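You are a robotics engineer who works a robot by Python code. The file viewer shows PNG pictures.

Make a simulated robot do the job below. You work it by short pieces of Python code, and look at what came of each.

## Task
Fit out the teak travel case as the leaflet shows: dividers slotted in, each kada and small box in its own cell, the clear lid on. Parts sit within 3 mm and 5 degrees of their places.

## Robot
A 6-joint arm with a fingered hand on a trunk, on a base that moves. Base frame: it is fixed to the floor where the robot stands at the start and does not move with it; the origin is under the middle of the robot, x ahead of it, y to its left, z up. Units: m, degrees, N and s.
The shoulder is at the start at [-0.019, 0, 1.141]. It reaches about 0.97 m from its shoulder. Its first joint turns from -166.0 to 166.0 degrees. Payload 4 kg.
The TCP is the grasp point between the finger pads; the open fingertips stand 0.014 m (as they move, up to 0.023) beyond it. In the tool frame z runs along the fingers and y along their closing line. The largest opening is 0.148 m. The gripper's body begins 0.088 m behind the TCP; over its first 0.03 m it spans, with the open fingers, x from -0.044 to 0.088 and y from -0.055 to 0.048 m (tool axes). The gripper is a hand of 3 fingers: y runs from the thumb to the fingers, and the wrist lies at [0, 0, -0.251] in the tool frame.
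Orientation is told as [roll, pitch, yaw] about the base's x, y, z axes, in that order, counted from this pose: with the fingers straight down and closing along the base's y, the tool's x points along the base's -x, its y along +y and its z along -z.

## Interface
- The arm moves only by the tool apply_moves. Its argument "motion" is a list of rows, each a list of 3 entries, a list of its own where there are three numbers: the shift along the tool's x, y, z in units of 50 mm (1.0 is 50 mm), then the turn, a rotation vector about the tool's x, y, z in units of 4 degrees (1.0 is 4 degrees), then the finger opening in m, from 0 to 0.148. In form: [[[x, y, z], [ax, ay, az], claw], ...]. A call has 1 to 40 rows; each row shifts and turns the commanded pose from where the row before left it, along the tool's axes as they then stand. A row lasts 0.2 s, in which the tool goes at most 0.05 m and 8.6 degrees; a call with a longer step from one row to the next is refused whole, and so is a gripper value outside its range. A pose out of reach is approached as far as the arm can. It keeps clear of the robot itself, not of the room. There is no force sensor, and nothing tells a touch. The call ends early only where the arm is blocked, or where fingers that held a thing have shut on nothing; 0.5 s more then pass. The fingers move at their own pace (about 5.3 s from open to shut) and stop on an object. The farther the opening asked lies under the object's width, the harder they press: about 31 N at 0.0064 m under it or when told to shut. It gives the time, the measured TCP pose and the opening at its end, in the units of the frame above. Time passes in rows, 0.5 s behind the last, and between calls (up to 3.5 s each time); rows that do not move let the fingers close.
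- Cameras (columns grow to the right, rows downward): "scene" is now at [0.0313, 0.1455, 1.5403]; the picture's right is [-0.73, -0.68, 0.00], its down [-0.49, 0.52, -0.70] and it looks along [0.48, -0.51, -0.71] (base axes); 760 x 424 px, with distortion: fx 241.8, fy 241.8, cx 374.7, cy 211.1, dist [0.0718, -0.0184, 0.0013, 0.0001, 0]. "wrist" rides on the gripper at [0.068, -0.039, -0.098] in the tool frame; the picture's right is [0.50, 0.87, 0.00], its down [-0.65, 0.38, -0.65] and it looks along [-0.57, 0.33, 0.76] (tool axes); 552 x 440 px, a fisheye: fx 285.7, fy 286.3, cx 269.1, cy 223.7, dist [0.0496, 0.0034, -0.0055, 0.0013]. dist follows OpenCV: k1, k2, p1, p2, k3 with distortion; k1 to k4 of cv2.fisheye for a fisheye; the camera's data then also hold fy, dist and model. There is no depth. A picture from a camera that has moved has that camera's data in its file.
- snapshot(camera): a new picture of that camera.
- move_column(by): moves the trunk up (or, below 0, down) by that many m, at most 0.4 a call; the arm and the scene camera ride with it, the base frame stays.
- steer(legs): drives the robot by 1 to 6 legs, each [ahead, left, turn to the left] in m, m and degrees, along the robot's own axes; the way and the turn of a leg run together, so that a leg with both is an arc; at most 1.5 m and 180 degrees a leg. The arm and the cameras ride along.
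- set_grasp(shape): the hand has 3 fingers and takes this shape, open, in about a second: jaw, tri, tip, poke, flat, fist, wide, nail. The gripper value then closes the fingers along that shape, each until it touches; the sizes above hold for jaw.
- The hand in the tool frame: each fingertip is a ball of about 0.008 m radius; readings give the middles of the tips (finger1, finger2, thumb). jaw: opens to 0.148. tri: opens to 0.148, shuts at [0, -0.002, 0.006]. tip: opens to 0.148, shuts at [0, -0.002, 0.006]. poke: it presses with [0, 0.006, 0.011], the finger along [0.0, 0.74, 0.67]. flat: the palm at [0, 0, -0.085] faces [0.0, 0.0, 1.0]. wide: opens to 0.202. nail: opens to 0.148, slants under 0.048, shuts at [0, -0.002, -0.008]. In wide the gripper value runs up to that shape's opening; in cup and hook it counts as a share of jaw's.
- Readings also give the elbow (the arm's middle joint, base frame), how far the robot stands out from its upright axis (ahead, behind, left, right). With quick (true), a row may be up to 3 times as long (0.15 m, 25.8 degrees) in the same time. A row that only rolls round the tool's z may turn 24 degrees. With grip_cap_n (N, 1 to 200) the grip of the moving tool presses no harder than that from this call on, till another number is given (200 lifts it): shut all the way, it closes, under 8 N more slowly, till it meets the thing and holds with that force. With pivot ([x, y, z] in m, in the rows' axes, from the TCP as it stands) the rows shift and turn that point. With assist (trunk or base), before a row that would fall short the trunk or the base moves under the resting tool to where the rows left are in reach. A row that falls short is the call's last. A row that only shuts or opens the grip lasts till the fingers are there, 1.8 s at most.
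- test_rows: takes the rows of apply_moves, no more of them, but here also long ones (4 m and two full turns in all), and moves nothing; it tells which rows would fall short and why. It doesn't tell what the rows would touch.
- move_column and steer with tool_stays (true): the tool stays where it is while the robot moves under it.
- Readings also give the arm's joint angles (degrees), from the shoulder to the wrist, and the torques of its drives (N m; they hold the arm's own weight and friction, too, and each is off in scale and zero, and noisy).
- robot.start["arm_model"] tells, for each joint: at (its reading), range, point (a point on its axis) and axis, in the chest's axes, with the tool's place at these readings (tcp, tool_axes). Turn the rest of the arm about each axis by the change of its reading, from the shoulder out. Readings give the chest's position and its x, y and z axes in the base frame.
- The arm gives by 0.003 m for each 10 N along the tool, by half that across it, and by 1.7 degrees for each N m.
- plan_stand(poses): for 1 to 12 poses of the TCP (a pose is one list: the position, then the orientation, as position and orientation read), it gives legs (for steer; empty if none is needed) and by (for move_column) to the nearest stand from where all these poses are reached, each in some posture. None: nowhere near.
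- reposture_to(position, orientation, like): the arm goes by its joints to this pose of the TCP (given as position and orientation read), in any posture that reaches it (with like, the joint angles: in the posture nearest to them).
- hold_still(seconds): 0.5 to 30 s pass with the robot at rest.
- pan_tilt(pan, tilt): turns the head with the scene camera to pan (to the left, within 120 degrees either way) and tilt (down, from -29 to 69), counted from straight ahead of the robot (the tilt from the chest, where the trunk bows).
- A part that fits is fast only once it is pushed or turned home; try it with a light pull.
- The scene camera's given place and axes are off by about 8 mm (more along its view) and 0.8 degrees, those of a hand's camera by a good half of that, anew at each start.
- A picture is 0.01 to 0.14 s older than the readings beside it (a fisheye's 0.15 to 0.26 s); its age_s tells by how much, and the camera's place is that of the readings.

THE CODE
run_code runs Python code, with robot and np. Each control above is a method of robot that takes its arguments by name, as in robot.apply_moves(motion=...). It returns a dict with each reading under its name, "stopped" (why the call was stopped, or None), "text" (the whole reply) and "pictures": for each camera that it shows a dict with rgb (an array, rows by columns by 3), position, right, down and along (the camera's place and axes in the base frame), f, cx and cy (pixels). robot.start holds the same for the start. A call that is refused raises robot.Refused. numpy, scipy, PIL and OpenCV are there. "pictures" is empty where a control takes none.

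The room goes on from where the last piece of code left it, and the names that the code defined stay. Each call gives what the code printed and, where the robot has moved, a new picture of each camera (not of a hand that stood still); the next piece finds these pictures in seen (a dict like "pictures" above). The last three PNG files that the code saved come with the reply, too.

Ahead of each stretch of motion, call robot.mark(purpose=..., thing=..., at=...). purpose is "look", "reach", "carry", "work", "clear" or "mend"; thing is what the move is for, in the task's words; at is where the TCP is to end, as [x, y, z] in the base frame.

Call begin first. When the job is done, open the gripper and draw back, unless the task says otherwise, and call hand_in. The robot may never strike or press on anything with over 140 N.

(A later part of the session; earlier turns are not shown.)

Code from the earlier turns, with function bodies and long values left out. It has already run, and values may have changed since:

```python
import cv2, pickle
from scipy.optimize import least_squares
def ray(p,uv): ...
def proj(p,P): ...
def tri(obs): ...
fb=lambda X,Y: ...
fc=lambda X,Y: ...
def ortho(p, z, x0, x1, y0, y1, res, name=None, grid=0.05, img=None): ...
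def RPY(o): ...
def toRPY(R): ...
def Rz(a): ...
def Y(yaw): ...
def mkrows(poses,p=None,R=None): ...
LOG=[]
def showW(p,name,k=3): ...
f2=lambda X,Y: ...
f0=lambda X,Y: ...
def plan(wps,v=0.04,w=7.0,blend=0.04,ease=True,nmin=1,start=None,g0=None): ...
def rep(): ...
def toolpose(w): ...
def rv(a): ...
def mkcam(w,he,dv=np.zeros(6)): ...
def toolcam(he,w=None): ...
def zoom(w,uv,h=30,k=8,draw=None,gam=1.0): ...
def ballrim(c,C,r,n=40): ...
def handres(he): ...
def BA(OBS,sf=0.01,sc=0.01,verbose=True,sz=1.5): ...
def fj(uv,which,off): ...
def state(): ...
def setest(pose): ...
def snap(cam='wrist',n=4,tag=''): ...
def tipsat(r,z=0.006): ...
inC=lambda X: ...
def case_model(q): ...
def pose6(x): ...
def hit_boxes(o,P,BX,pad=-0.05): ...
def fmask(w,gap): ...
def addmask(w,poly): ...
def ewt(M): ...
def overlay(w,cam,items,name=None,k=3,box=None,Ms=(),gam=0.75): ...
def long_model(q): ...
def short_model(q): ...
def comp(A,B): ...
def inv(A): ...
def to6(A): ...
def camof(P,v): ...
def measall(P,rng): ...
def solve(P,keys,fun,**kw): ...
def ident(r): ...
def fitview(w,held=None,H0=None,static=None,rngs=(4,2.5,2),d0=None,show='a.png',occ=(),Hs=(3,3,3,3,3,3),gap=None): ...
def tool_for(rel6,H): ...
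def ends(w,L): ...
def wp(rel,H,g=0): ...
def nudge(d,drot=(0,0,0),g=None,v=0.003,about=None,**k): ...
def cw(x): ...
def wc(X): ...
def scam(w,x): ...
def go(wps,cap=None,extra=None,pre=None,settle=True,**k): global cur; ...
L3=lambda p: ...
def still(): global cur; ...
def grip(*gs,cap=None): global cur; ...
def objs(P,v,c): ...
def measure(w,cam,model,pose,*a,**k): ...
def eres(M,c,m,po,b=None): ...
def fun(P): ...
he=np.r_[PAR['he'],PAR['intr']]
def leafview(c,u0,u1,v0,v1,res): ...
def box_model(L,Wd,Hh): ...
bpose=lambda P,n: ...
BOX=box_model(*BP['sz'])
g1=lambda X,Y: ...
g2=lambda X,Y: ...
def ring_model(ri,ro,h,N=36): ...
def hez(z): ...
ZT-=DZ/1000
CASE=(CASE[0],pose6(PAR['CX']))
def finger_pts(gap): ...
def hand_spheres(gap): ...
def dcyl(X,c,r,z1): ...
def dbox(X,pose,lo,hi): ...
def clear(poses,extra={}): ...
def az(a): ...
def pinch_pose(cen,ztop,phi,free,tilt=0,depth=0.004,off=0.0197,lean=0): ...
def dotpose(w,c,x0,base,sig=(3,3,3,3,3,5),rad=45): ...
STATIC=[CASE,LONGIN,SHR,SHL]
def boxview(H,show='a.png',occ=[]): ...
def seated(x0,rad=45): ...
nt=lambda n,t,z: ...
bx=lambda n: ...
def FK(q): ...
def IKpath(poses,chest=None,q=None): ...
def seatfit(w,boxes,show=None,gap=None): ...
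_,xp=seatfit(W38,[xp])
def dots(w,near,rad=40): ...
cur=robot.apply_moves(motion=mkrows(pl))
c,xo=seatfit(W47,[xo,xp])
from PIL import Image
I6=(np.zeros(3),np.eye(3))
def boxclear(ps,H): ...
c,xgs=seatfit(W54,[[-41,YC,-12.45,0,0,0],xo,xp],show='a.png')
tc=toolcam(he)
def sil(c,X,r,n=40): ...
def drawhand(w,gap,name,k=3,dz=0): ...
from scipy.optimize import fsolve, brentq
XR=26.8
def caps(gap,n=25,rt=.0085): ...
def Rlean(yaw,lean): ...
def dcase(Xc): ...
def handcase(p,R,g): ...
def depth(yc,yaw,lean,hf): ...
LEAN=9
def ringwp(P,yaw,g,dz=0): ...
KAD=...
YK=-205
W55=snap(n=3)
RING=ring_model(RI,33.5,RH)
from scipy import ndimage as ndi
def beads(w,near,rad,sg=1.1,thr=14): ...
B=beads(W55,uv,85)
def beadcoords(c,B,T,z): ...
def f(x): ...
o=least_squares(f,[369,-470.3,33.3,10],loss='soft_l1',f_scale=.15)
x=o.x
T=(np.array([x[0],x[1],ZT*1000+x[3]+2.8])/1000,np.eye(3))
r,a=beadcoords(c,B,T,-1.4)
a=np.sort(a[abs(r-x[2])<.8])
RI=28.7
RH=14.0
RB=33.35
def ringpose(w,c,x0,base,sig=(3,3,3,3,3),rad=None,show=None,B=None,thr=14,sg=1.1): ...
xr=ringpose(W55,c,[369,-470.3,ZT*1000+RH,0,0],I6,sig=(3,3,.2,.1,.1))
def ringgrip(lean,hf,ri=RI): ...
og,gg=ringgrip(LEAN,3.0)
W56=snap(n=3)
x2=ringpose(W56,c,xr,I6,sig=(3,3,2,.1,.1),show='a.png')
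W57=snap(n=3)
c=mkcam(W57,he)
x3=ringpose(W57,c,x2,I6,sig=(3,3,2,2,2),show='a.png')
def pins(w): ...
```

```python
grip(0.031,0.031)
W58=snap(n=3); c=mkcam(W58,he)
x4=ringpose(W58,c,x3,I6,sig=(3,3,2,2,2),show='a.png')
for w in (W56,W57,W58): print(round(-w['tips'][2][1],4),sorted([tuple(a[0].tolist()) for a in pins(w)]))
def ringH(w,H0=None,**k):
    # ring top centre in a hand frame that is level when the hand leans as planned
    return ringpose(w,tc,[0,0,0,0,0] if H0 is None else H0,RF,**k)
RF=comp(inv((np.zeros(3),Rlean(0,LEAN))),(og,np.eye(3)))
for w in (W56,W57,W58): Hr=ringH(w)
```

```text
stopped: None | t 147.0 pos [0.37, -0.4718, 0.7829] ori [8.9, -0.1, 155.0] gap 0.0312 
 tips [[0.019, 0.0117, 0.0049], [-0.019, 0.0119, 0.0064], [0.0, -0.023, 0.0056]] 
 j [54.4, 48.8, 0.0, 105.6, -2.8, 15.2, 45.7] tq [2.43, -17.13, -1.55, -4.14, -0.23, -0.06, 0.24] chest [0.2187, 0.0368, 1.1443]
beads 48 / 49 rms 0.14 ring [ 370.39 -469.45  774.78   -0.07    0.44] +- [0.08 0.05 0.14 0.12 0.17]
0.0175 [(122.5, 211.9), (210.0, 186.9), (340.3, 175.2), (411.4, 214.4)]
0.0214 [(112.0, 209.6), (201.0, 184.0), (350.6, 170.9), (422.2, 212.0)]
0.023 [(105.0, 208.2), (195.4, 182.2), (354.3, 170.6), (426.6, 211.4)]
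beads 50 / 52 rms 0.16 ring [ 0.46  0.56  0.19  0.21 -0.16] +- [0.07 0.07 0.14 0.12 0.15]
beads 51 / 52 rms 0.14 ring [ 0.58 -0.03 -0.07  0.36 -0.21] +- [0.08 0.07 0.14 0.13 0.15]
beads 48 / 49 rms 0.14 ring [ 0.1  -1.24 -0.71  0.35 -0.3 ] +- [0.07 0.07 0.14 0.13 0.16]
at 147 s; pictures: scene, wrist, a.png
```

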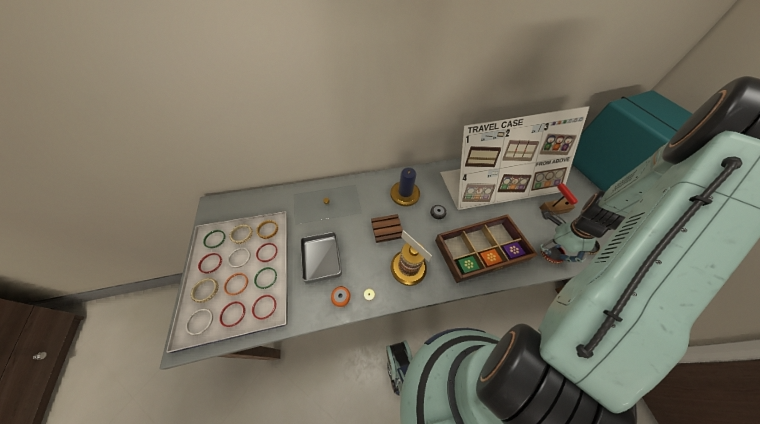

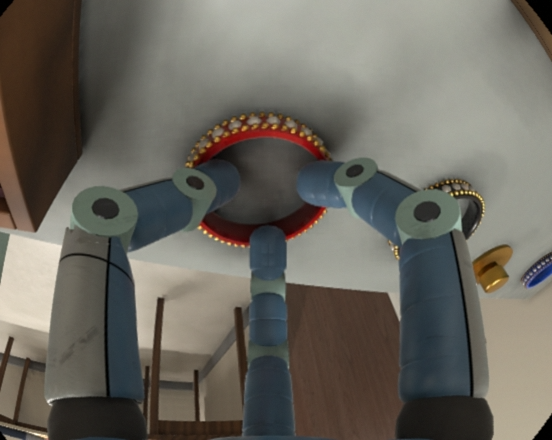

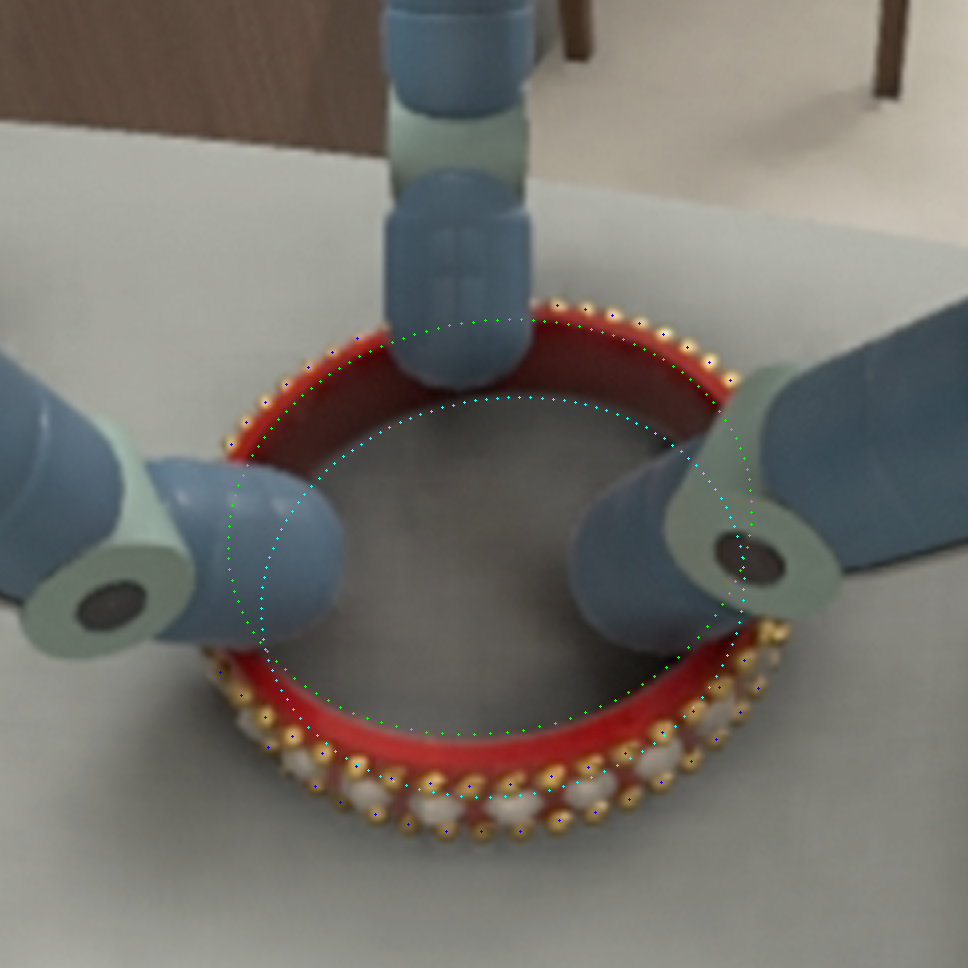

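```python
grip(0.036,0.036)
W59=snap(n=3); c=mkcam(W59,he)
for w in (W58,W59): print(round(-w['tips'][2][1],4),sorted([tuple(a[0].tolist()) for a in pins(w)]))
Hr=ringH(W59,Hr,show='a.png')
```

```text
stopped: None | t 148.1 pos [0.3693, -0.4714, 0.7856] ori [9.1, 0.0, 155.2] gap 0.0361 
 tips [[0.0208, 0.0121, 0.005], [-0.0213, 0.0129, 0.005], [0.0005, -0.0255, 0.0063]] 
 j [54.4, 48.6, 0.0, 105.7, -2.8, 15.2, 45.7] tq [1.23, -14.5, -1.68, -2.74, -0.09, 0.28, 0.25] chest [0.2186, 0.0371, 1.1443]
0.023 [(105.0, 208.2), (195.4, 182.2), (354.3, 170.6), (426.6, 211.4)]
0.0255 [(99.5, 207.3), (190.3, 180.1), (359.2, 167.8), (430.6, 210.4)]
beads 50 / 50 rms 0.18 ring [-0.08 -2.25 -2.18  0.19 -0.22] +- [0.08 0.07 0.15 0.14 0.16]
at 148 s; pictures: scene, wrist, a.png
```

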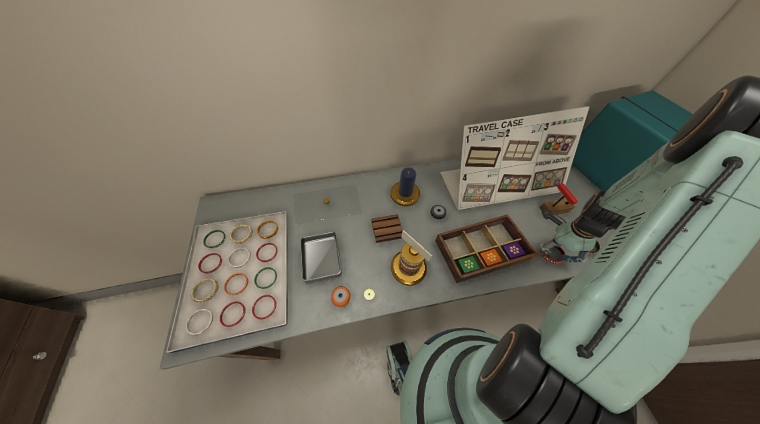

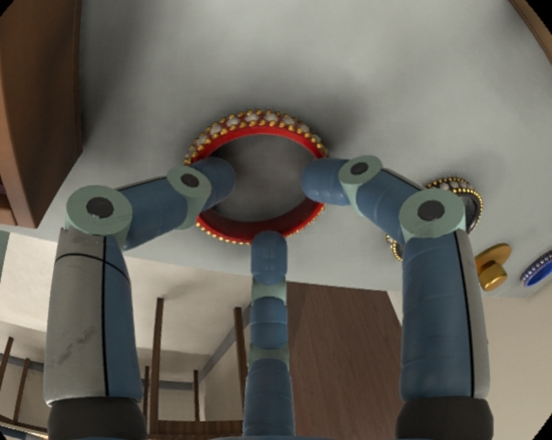

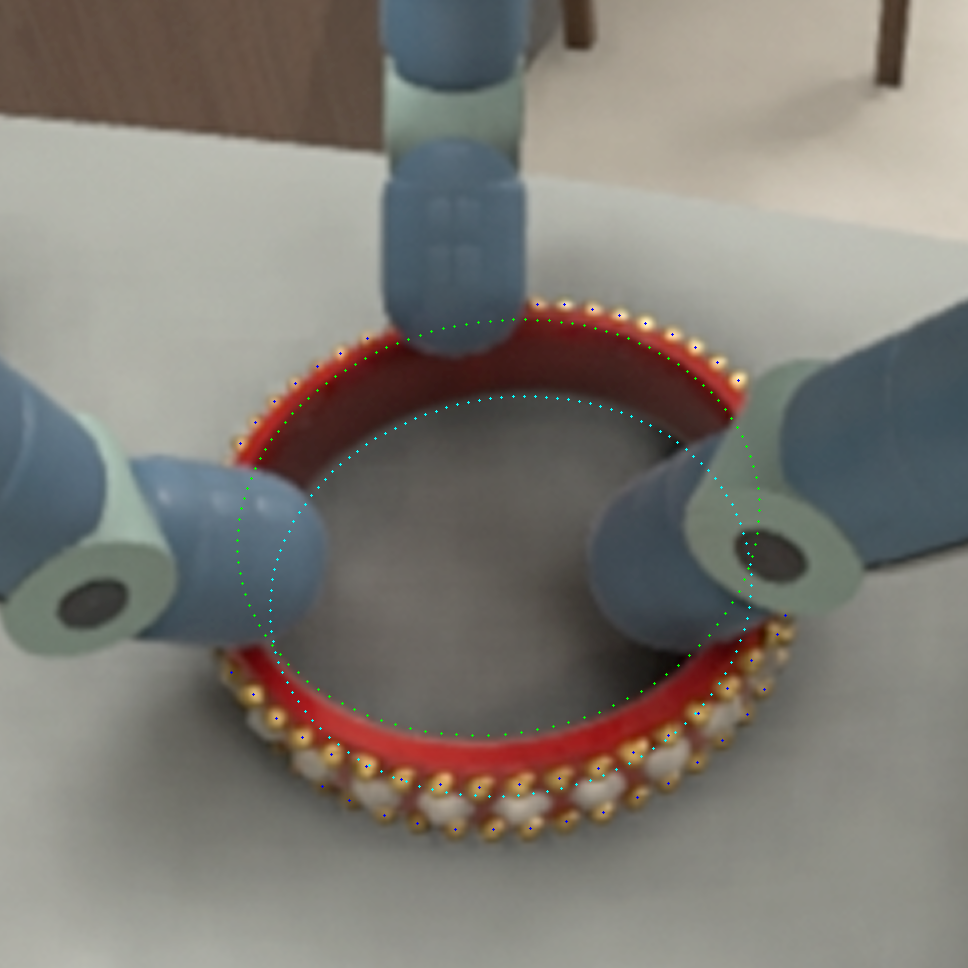

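```python
YP=-146.45; RW=31.3
def wallwp(P,yaw,g,dz=0,rw=RW):
    # TCP for a pinch on the ring's wall, thumb outside; tips 11.2 mm over the table
    return (np.array(P,float)+az(yaw-90)*(rw/1000-0.003)+[0,0,0.0032+dz],Y(yaw),g)
xr2=ringpose(W58,mkcam(W58,he),x3,I6,sig=(3,3,2,.1,.1))
KAD['red']=np.array([.3697,-.4696,.775])
c=mkcam(W57,he); setest(c['tool']); p,R=state()   # commanded pose: as before the wedge lifted the hand
wps=[(p+[0,0,0.018],R,.026),wallwp(KAD['red'],YP,.018,.018)]
ps=plan(wps,v=[0.008,0.012],w=8,blend=0.006); print(len(ps),clear(ps),[handcase(*q).min().round(1) for q in ps+[wallwp(KAD['red'],YP,.018)]]); print(IKpath(ps)[::3])
robot.mark(purpose='mend',thing='red kada',at=L3(wallwp(KAD['red'],YP,0)[0]))
ok=go(wps,settle=False,v=[0.008,0.012],w=8,blend=0.006)
still()
W60=snap(n=3); c=mkcam(W60,he)
xr=ringpose(W60,c,xr2,I6,sig=(3,3,2,.1,.1),show='a.png')
```

```text
beads 48 / 49 rms 0.14 ring [ 370.39 -469.43  774.78   -0.12    0.42] +- [0.06 0.04 0.09 0.08 0.09]
12 {} [np.float64(17.5), np.float64(20.6), np.float64(25.6), np.float64(26.2), np.float64(25.9), np.float64(27.9), np.float64(31.7), np.float64(36.6), np.float64(41.6), np.float64(46.2), np.float64(46.1), np.float64(43.8), np.float64(41.0)]
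[[ 54.  49. 106.  -3.  15.  46.]
 [ 55.  46. 107.   1.  17.  36.]
 [ 57.  47. 107.  10.  19.   2.]
 [ 58.  47. 106.  14.  23. -25.]]
12 rows stopped: None | t 151.0 pos [0.3539, -0.4448, 0.7972] ori [0.0, 0.2, -146.7] gap 0.0177 
 tips [[0.015, 0.0087, 0.0064], [-0.0146, 0.0072, 0.006], [-0.0006, -0.0174, 0.006]] 
 j [58.6, 47.2, 0.0, 105.9, 14.3, 24.2, -32.8] tq [2.76, -17.63, -1.58, -5.26, -0.17, -0.07, 0.26] chest [0.2187, 0.0367, 1.1443]
beads 51 / 69 rms 0.1 ring [ 370.09 -467.32  775.86   -0.21    0.41] +- [0.03 0.06 0.11 0.08 0.09]
at 151 s; pictures: scene, wrist, a.png
```

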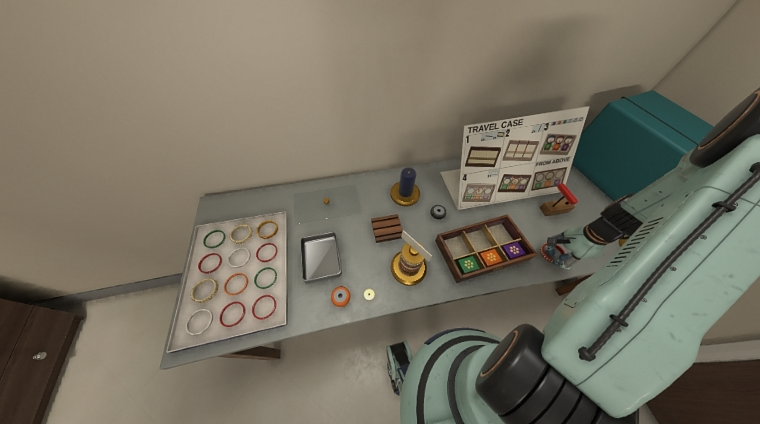

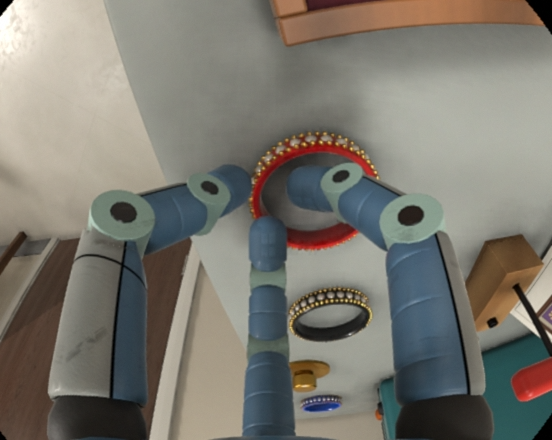

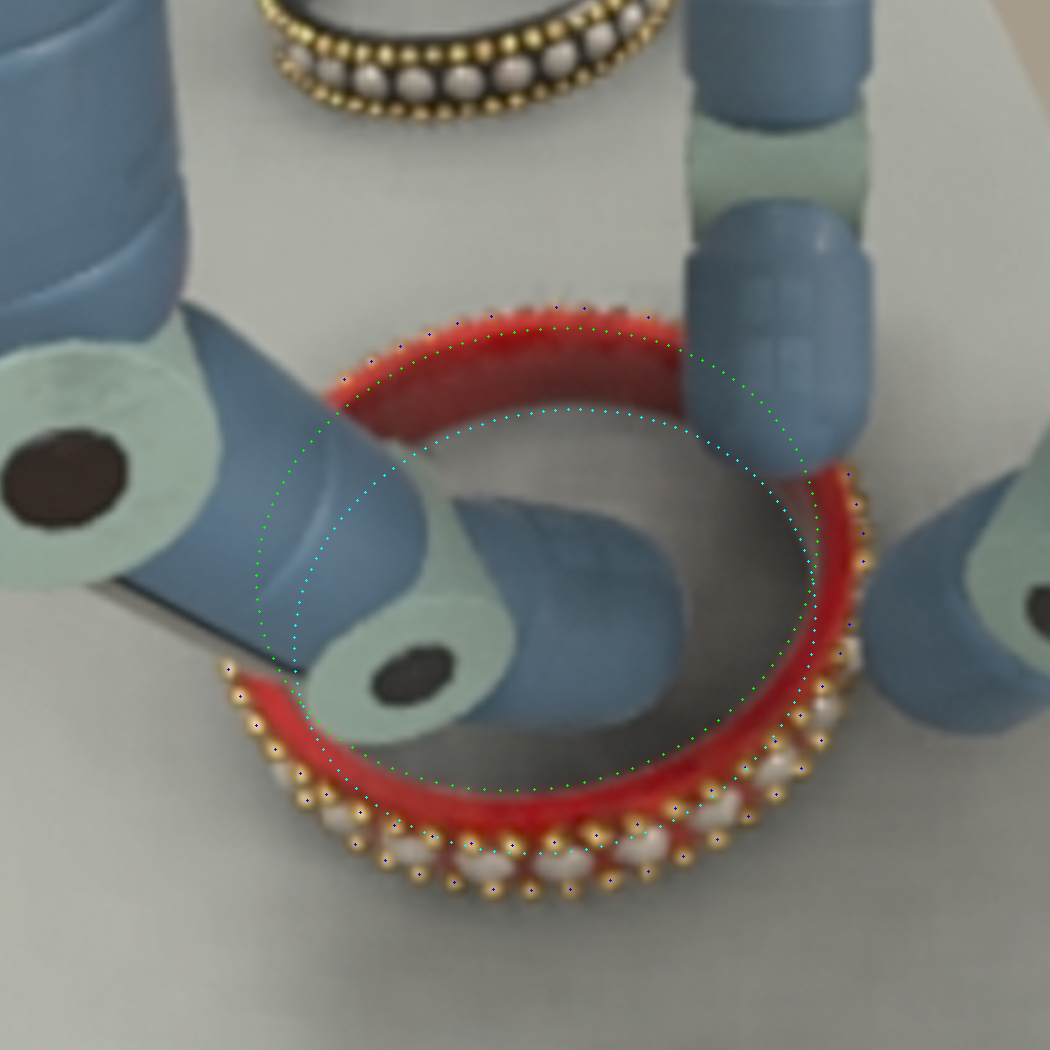

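```python
def wallwp(P,yaw,g,dz=0,rho=22.1):
    return (np.array(P,float)+az(yaw-90)*rho/1000+[0,0,0.0030+dz],Y(yaw),g)
def tipsrel(c,T):
    X=np.array([(c['tool'][0]+c['tool'][1]@np.array(t)-T[0])@T[1]*1000 for t in cur['fingertips']]); return np.c_[np.hypot(X[:,0],X[:,1]),X[:,2]].round(1).tolist()
KAD['red']=xr[:3]/1000; setest(c['tool'])
robot.mark(purpose='reach',thing='red kada',at=L3(wallwp(KAD['red'],YP,0)[0]))
ok=go([wallwp(KAD['red'],YP,.024,.012),wallwp(KAD['red'],YP,.024)],settle=False,v=[0.006,0.005],blend=0.003)
still()
W61=snap(n=3); c=mkcam(W61,he)
x2=ringpose(W61,c,xr,I6,sig=(3,3,2,.3,.3),show='a.png'); print(tipsrel(c,pose6(np.r_[x2,0])))
```

```text
6 rows stopped: None | t 153.1 pos [0.3582, -0.4501, 0.7793] ori [0.0, 0.2, -146.3] gap 0.0232 
 tips [[0.0161, 0.0105, 0.0049], [-0.0157, 0.0103, 0.0052], [0.0001, -0.0201, 0.0062]] 
 j [57.9, 49.8, 0.0, 104.3, 14.8, 23.2, -33.0] tq [1.25, -16.39, -0.62, -4.19, -0.17, 0.1, 0.22] chest [0.2188, 0.0368, 1.1443]
beads 49 / 79 rms 0.1 ring [ 371.21 -468.03  774.95   -0.62    0.64] +- [0.05 0.07 0.12 0.12 0.13]
[[19.5, -1.1], [19.7, -1.4], [41.1, -1.4]]
at 154 s; pictures: scene, wrist, a.png
```

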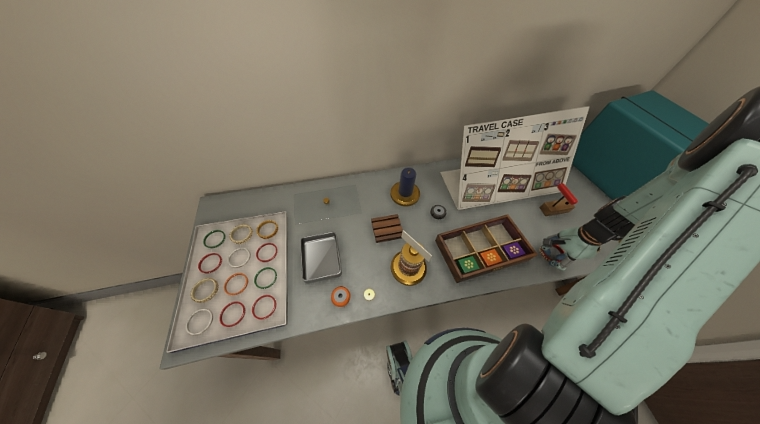

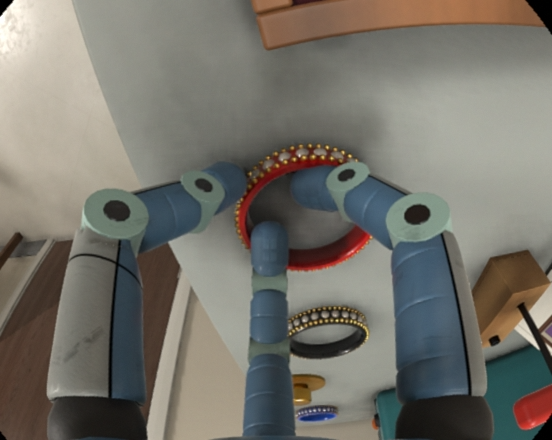

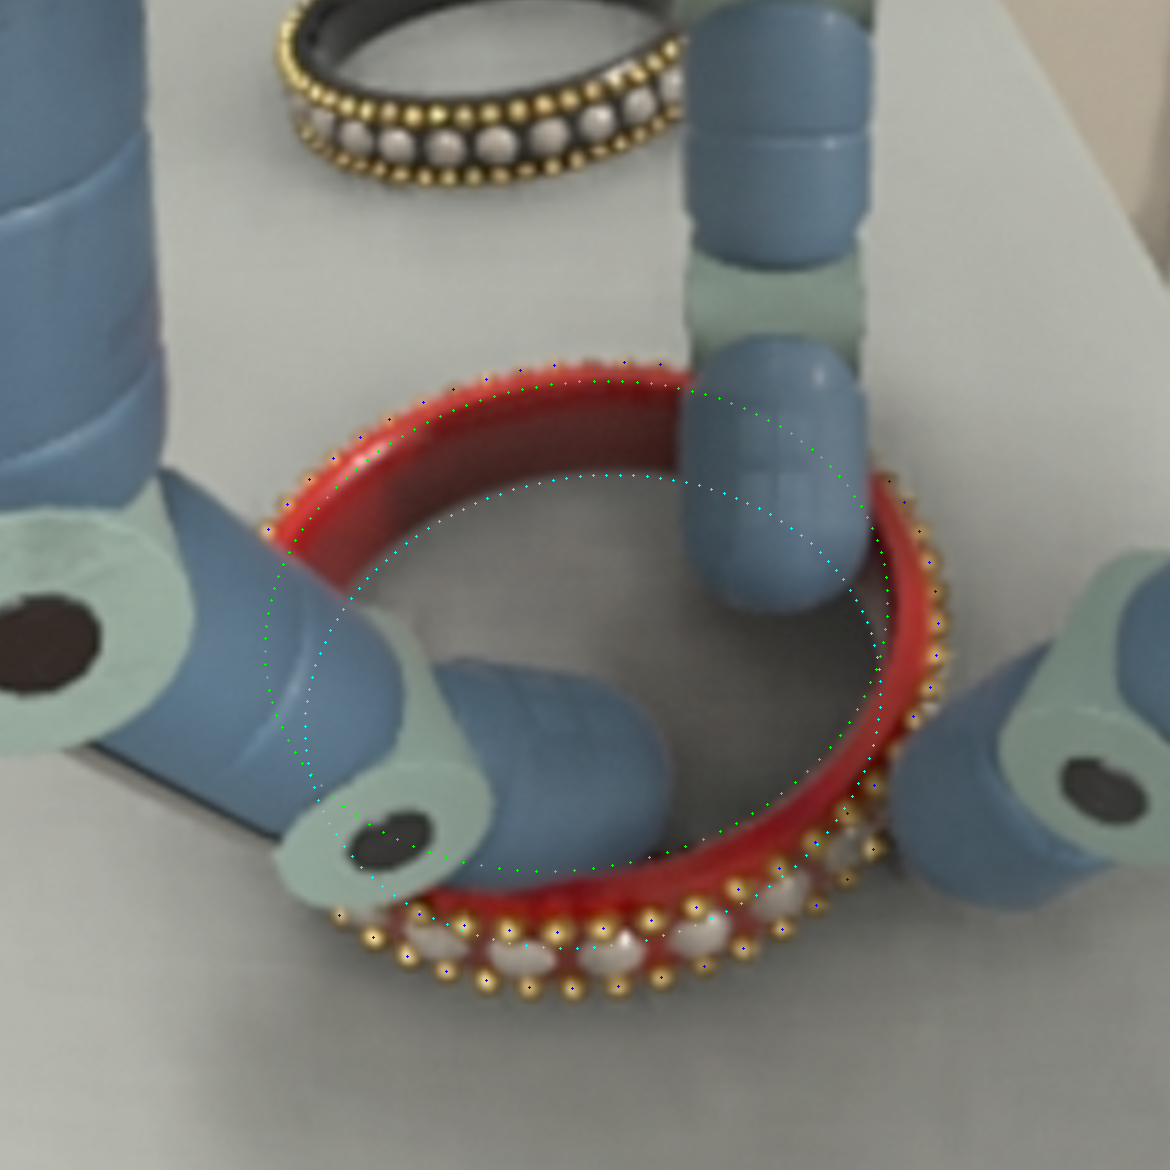

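```python
setest(c['tool']); p,R=state()
ok=go([(p+[0,0,-0.0015]+az(YP-90)*0.002,R,.020)],settle=False,v=0.004)
grip(0.0,0.0,cap=12)
W62=snap(n=3); c=mkcam(W62,he)
RF=comp(inv((np.zeros(3),Y(0))),(np.array([0,0.026,-0.003]),np.eye(3)))   # ring frame in the hand: y away from the thumb, z up
Hr=ringH(W62,[0,0,0,0,0],sig=(3,5,3,4,4),show='a.png'); print(tipsrel(c,comp(comp(c['tool'],RF),pose6(np.r_[Hr,0]))))
```

```text
1 rows stopped: None | t 154.3 pos [0.3574, -0.4482, 0.7766] ori [-0.1, 0.2, -146.3] gap 0.022 
 tips [[0.0062, 0.0057, 0.0012], [-0.0067, 0.0045, 0.0003], [-0.0001, -0.0141, 0.0033]] 
 j [58.0, 49.9, 0.0, 104.6, 15.0, 22.8, -33.4] tq [2.59, -17.66, -0.9, -4.7, -0.19, 0.19, 0.32] chest [0.2187, 0.0368, 1.1442]
stopped: None | t 155.2 pos [0.3574, -0.4481, 0.7766] ori [-0.1, 0.2, -146.3] gap 0.0161 
 tips [[0.007, 0.0051, 0.0018], [-0.0065, 0.0057, 0.0019], [-0.0003, -0.0136, 0.0032]] 
 j [58.0, 49.9, 0.0, 104.6, 15.0, 22.8, -33.4] tq [2.38, -16.81, -0.62, -3.69, -0.08, 0.1, 0.26] chest [0.2188, 0.0367, 1.1443]
beads 49 / 74 rms 0.13 ring [ 0.02  0.53  1.12  0.12 -1.06] +- [0.08 0.07 0.14 0.14 0.14]
[[22.5, 0.3], [21.8, -0.1], [40.1, -1.2]]
at 155 s; pictures: scene, wrist, a.png
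```

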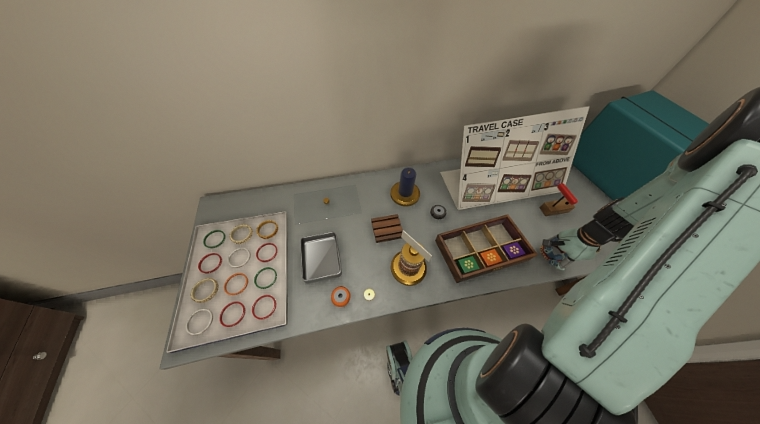

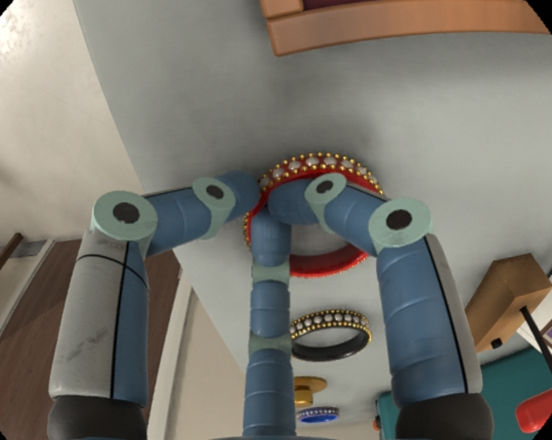

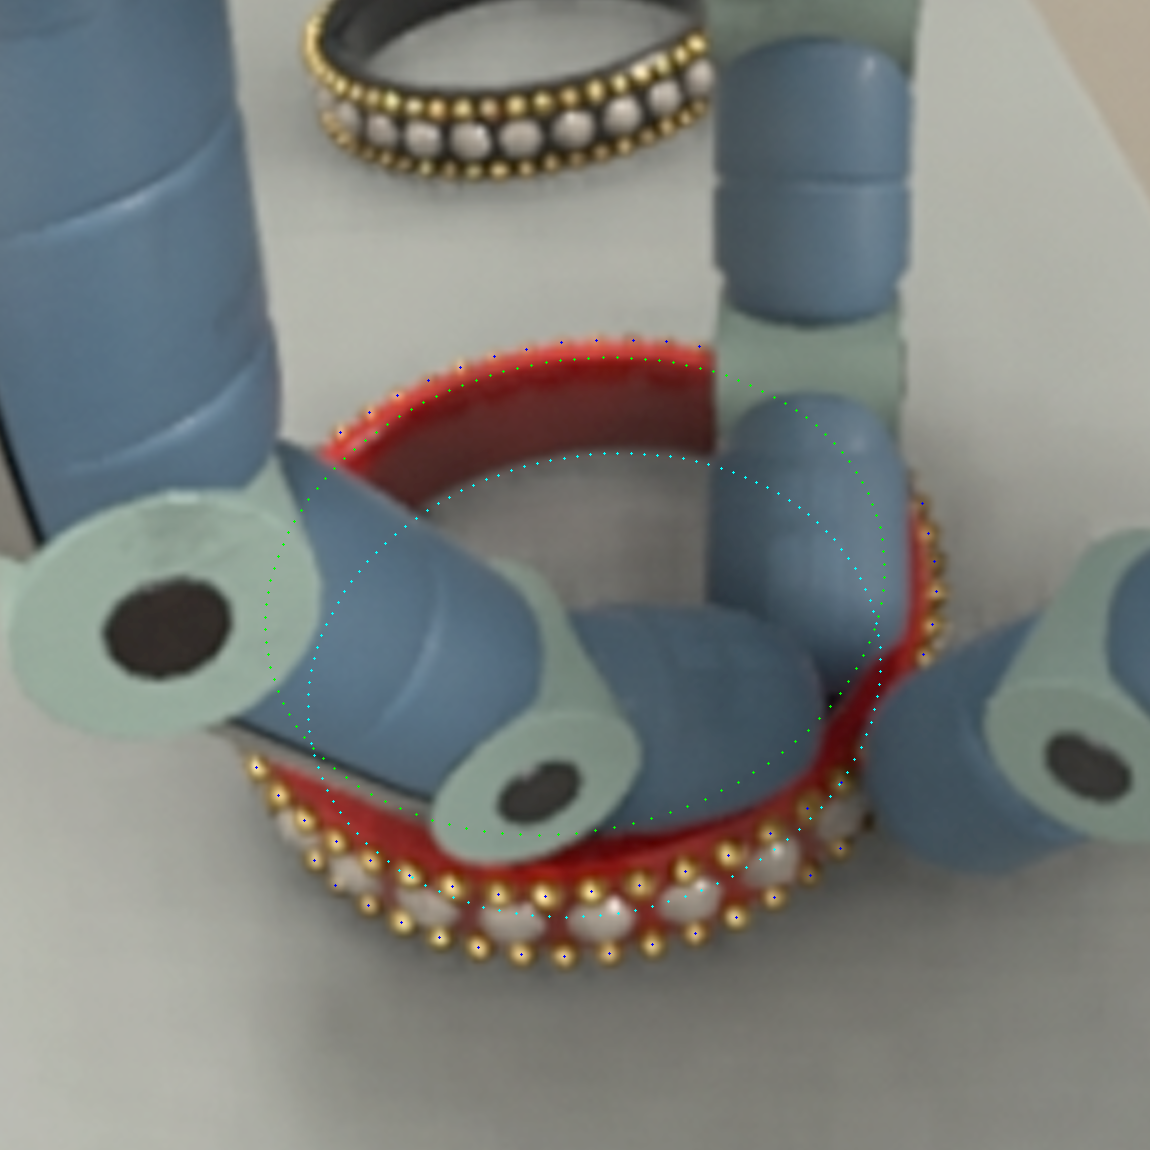

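```python
setest(c['tool']); p,R=state()
robot.mark(purpose='reach',thing='red kada',at=L3(p+[0,0,-0.002]))
ok=go([(p+[0,0,-0.0033],R,0.0)],settle=False,v=0.0012,cap=2.5,ease=False)
grip(0.0,cap=12)
W63=snap(n=3); c=mkcam(W63,he)
Hr=ringH(W63,Hr,sig=(3,5,3,4,4),show='a.png'); print(tipsrel(c,comp(comp(c['tool'],RF),pose6(np.r_[Hr,0]))))
```

```text
3 rows stopped: None | t 156.3 pos [0.3567, -0.4471, 0.7739] ori [-0.1, 0.2, -146.3] gap 0.0134 
 tips [[0.0073, 0.0061, 0.0043], [-0.0065, 0.0062, 0.0041], [0.0003, -0.0139, 0.0047]] 
 j [58.0, 50.3, 0.0, 104.4, 15.1, 22.6, -33.4] tq [2.21, -15.94, -1.42, -4.12, -0.03, 0.08, 0.35] chest [0.2187, 0.0369, 1.1443]
stopped: None | t 157.0 pos [0.3567, -0.4471, 0.774] ori [-0.1, 0.2, -146.3] gap 0.0128 
 tips [[0.0059, 0.0055, 0.0021], [-0.0058, 0.005, 0.003], [0.0004, -0.0128, 0.0039]] 
 j [58.0, 50.4, 0.0, 104.4, 15.1, 22.6, -33.4] tq [1.83, -16.31, -0.79, -4.59, -0.15, 0.0, 0.3] chest [0.2188, 0.0369, 1.1442]
beads 51 / 79 rms 0.17 ring [-0.45  0.84  4.29  0.99 -0.97] +- [0.07 0.07 0.14 0.14 0.15]
[[22.1, -2.9], [22.8, -4.0], [39.7, -4.5]]
at 157 s; pictures: scene, wrist, a.png
```

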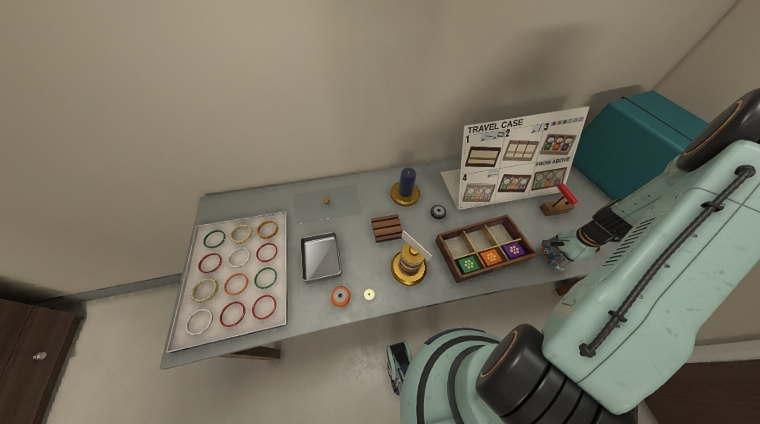

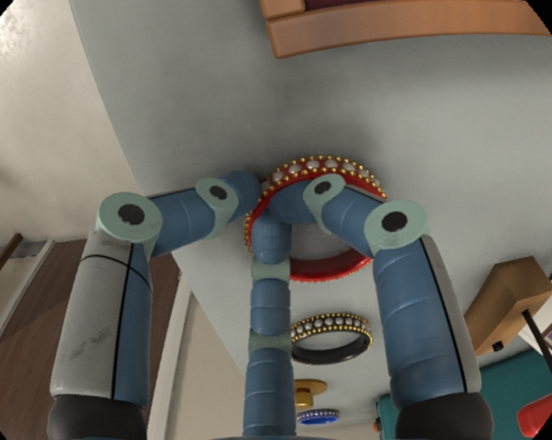

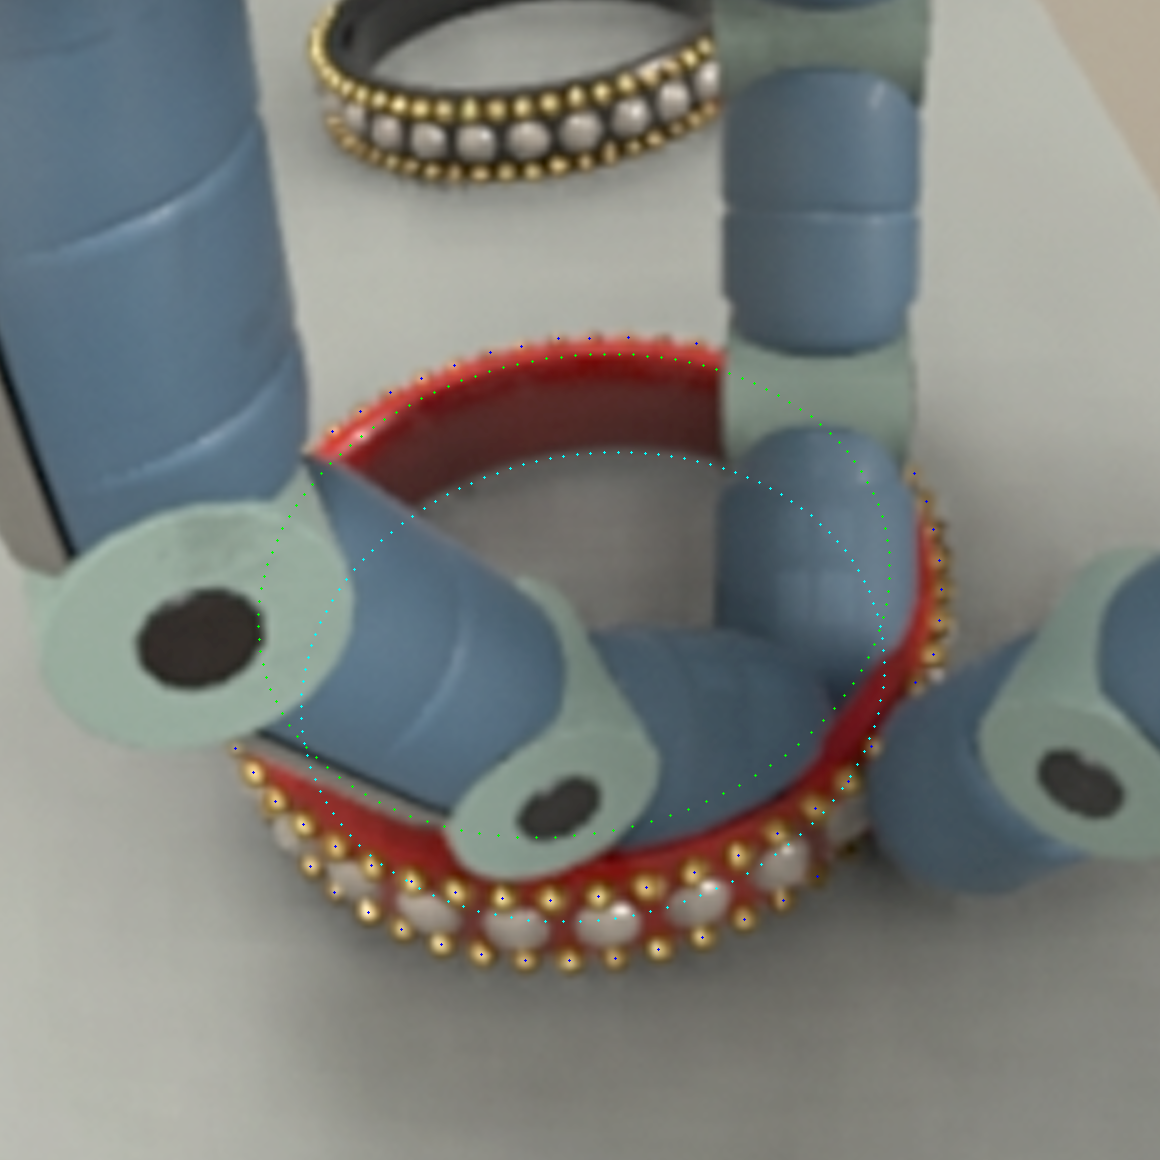

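```python
setest(c['tool']); p,R=state()
robot.mark(purpose='carry',thing='red kada',at=L3(cw([XR-19,19,-10])))
ok=go([(p+[0,0,0.022],R,0.0)],settle=False,v=0.007)
still()
W64=snap(n=3); c=mkcam(W64,he)
Hr=ringH(W64,Hr,sig=(3,5,5,10,10),show='a.png'); print(tipsrel(c,comp(comp(c['tool'],RF),pose6(np.r_[Hr,0]))))
```

```text
6 rows stopped: None | t 158.6 pos [0.358, -0.4485, 0.7958] ori [-0.1, 0.2, -146.3] gap 0.0119 
 tips [[0.0059, 0.0055, 0.0021], [-0.0058, 0.005, 0.003], [0.0004, -0.0128, 0.0039]] 
 j [58.2, 47.4, 0.0, 105.5, 14.1, 24.4, -32.5] tq [1.96, -17.5, -0.97, -4.86, -0.21, 0.0, 0.29] chest [0.2188, 0.0367, 1.1443]
beads 48 / 82 rms 0.16 ring [-0.58  0.36  5.66  3.59 -0.96] +- [0.07 0.07 0.13 0.15 0.16]
[[21.8, -3.4], [22.6, -4.4], [39.5, -4.1]]
at 159 s; pictures: scene, wrist, a.png
```

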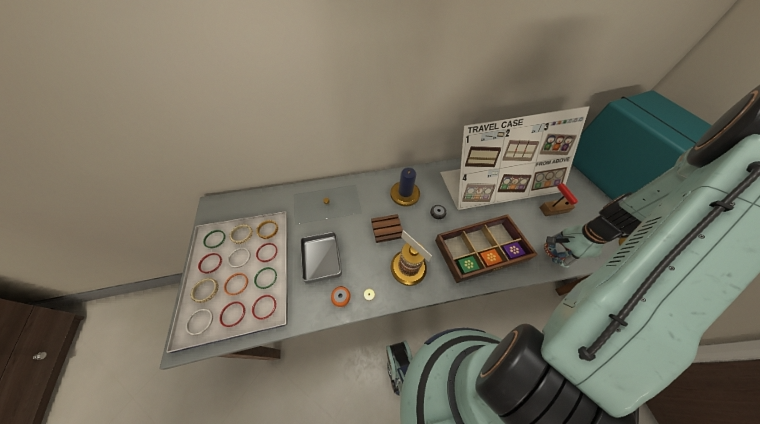

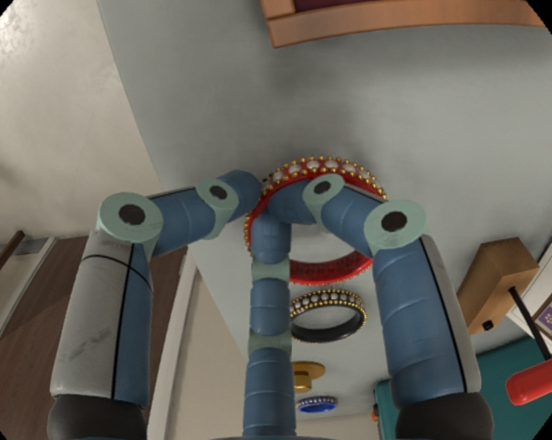

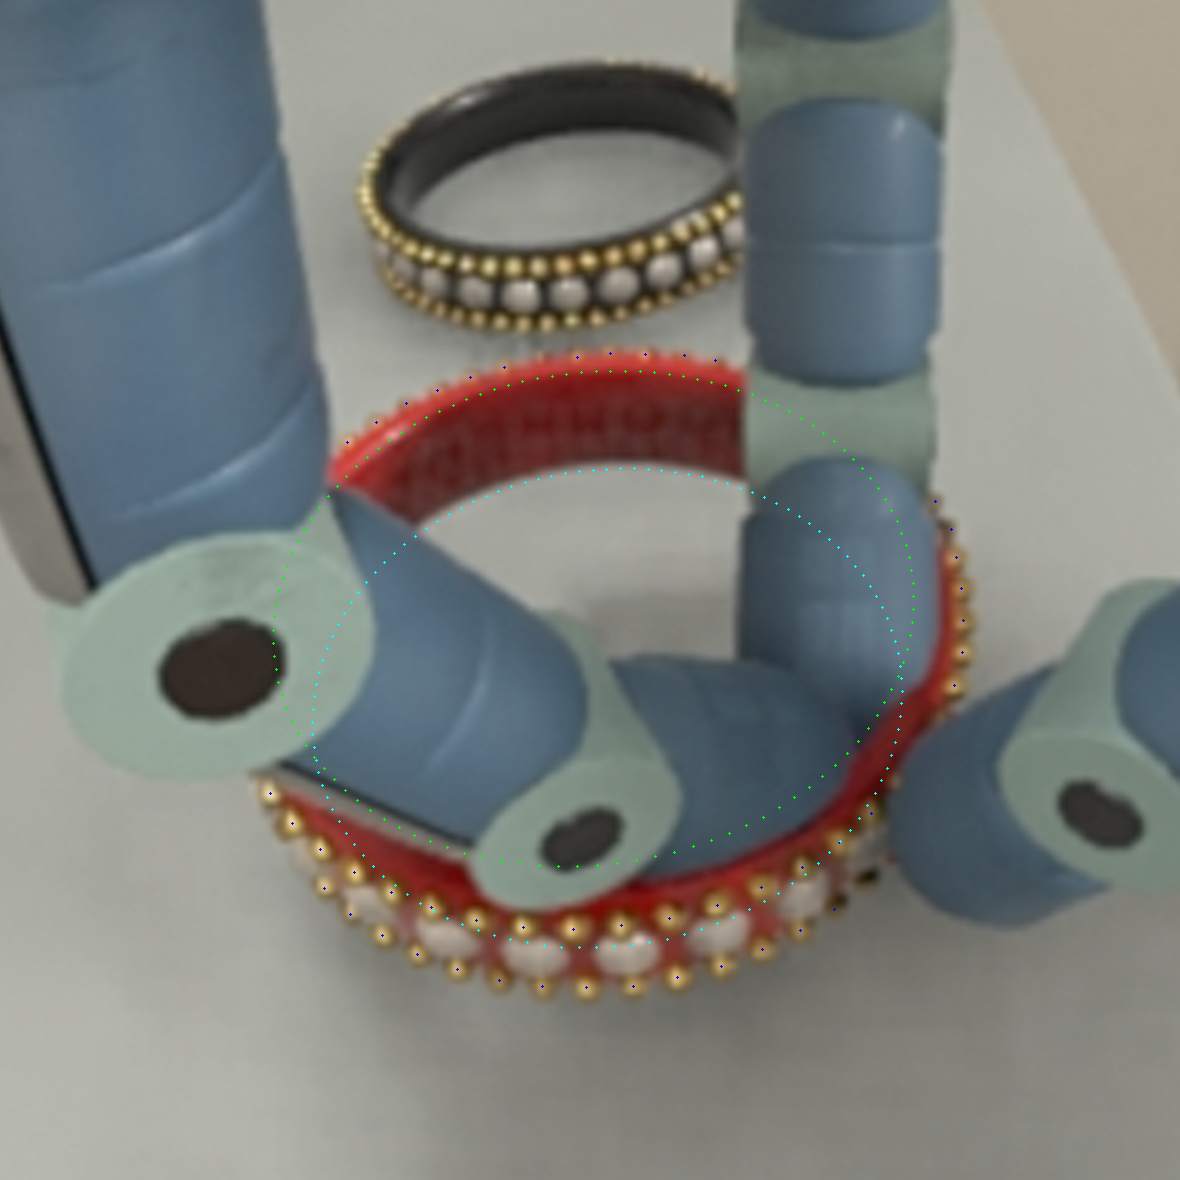

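```python
def ringT(yc,th,tau,z=None,dd=0,lat=0):
    """ring pose (world): thumb toward case azimuth th, far side down by tau; far lower edge at its seat if z is None"""
    t=np.radians(tau); d=-33+33*np.cos(t)-14*np.sin(t)+dd
    z=-41+33*np.sin(t)+14*np.cos(t) if z is None else z
    P=np.array([XR,yc,z])+az(th)*d+az(th+90)*lat
    return comp(CASE[1],(P/1000,rv([0,0,th+90])@rv([-tau,0,0])))
def rwp(T,H,g=0.0):
    p,R=comp(comp(T,inv(pose6(np.r_[H,0]))),inv(RF)); return (p,R,g)
BOXES=lambda:[(BOX,comp(CASE[1],pose6(x))) for x in (xgs,xo,xp)]
def ringview(H,gap,show='a.png',sig=(3,5,5,10,10),**k):
    w=snap(n=3); H=ringH(w,H,sig=sig,**k); c0=mkcam(w,he); T0=comp(comp(c0['tool'],RF),pose6(np.r_[H,0]))
    occ=[(box_model(50,50,14),comp(T0,pose6([0,0,0,0,0,a]))) for a in (0,22,45,67)]
    c,P=fitview(w,static=STATIC,occ=BOXES()+occ,rngs=(5,3,1.5),show=None,gap=gap)
    T=comp(comp(c['tool'],RF),pose6(np.r_[H,0])); rel=comp(inv(CASE[1]),T)
    print('ring top centre',wc(T[0]),'far low edge',wc(T[0]+T[1]@[0,.033,-.014]),'near low edge',wc(T[0]+T[1]@[0,-.033,-.014]),'tilt',np.degrees(np.arccos(rel[1][2,2])).round(1),'\n tips',[wc(c['tool'][0]+c['tool'][1]@t) for t in cur['fingertips']])
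    if show: overlay(w,c,[(*s_,(0,255,0)) for s_ in STATIC]+[(RING,T,(0,255,255))],show)
    return w,c,H
RING=ring_model(RI,33,RH)
setest(c['tool']); p,R=state()
e=rwp(ringT(0,135,12,16),Hr); print(toRPY(e[1]),wc(p))
m=rwp(ringT(0,135,12,31),Hr)
wps=[(cw(wc(p)+[3,6,35]),R,0.0),(m[0],m[1],0.0),e]
kw=dict(v=[0.015,0.028,0.008],blend=[0.02,0.02])
ps=plan(wps,**kw); print(len(ps),clear(ps)); print(IKpath(ps+[rwp(ringT(0,135,12),Hr)])[::2])
def ringlow(ps,H):
    t=np.radians(np.arange(0,360,10)); G=np.r_[np.c_[34*np.cos(t),34*np.sin(t),-14+0*t],np.c_[34*np.cos(t),34*np.sin(t),0*t]]/1000; out=[]
    for p,R,g in ps:
        T=comp(inv(CASE[1]),comp(comp((p,R),RF),pose6(np.r_[H,0]))); out.append(round(float(dcase((G@T[1].T+T[0])*1000).min()),1))
    return out
rl=ringlow(ps,Hr); print(rl)
if min(rl[:-3])>5:
    robot.mark(purpose='carry',thing='red kada',at=L3(rwp(ringT(0,135,12),Hr)[0]))
    ok=go(wps,settle=False,**kw); still()
    W65,c,Hr=ringview(Hr,0.008)
```

```text
[ -15.5535    0.9286 -146.7081] [ -94.9 -194.3  -13.6]
15 {}
[[ 58.  47. 106.  14.  25. -32.]
 [ 58.  44. 107.  13.  26. -31.]
 [ 53.  41. 110.  10.  28. -24.]
 [ 48.  39. 113.   9.  31. -17.]
 [ 42.  38. 114.   8.  33. -10.]
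 [ 36.  37. 114.   9.  37.  -5.]
 [ 32.  38. 114.  10.  38.  -2.]
 [ 32.  39. 114.  10.  37.  -3.]]
[46.8, 45.3, 42.1, 27.5, 11.2, 11.6, 11.3, 11.0, 19.8, 20.8, 18.7, 14.3, 9.7, 7.3, 5.6]
15 rows stopped: None | t 162.5 pos [0.5033, -0.2629, 0.8279] ori [-15.6, 0.8, -146.9] gap 0.0118 
 tips [[0.0059, 0.0055, 0.0021], [-0.0058, 0.005, 0.003], [0.0004, -0.0128, 0.0039]] 
 j [31.9, 39.6, 0.0, 113.7, 10.0, 37.0, -2.2] tq [1.21, -15.85, -0.58, -4.39, -0.12, 0.31, 0.13] chest [0.2188, 0.0367, 1.1443]
beads 51 / 92 rms 0.17 ring [-0.5   0.34  5.8   4.02 -1.19] +- [0.08 0.07 0.14 0.15 0.15]
d [-0.05  0.01 -0.12 -0.08 -0.1   0.06] +- [0.05 0.04 0.05 0.02 0.05 0.03] n [653, 106, 31, 156] mad [0.09, 0.1, 0.14, 0.08]
ring top centre [29.7 -2.2 15. ] far low edge [ 50.5 -23.2  -5.3] near low edge [ 4.8 22.6  7.8] tilt 11.4 
 tips [array([18.4, 16.8, 15.9]), array([ 9.6,  9.1, 15. ]), array([ 1.8, 25.8, 18.9])]
at 163 s; pictures: scene, wrist, a.png
```

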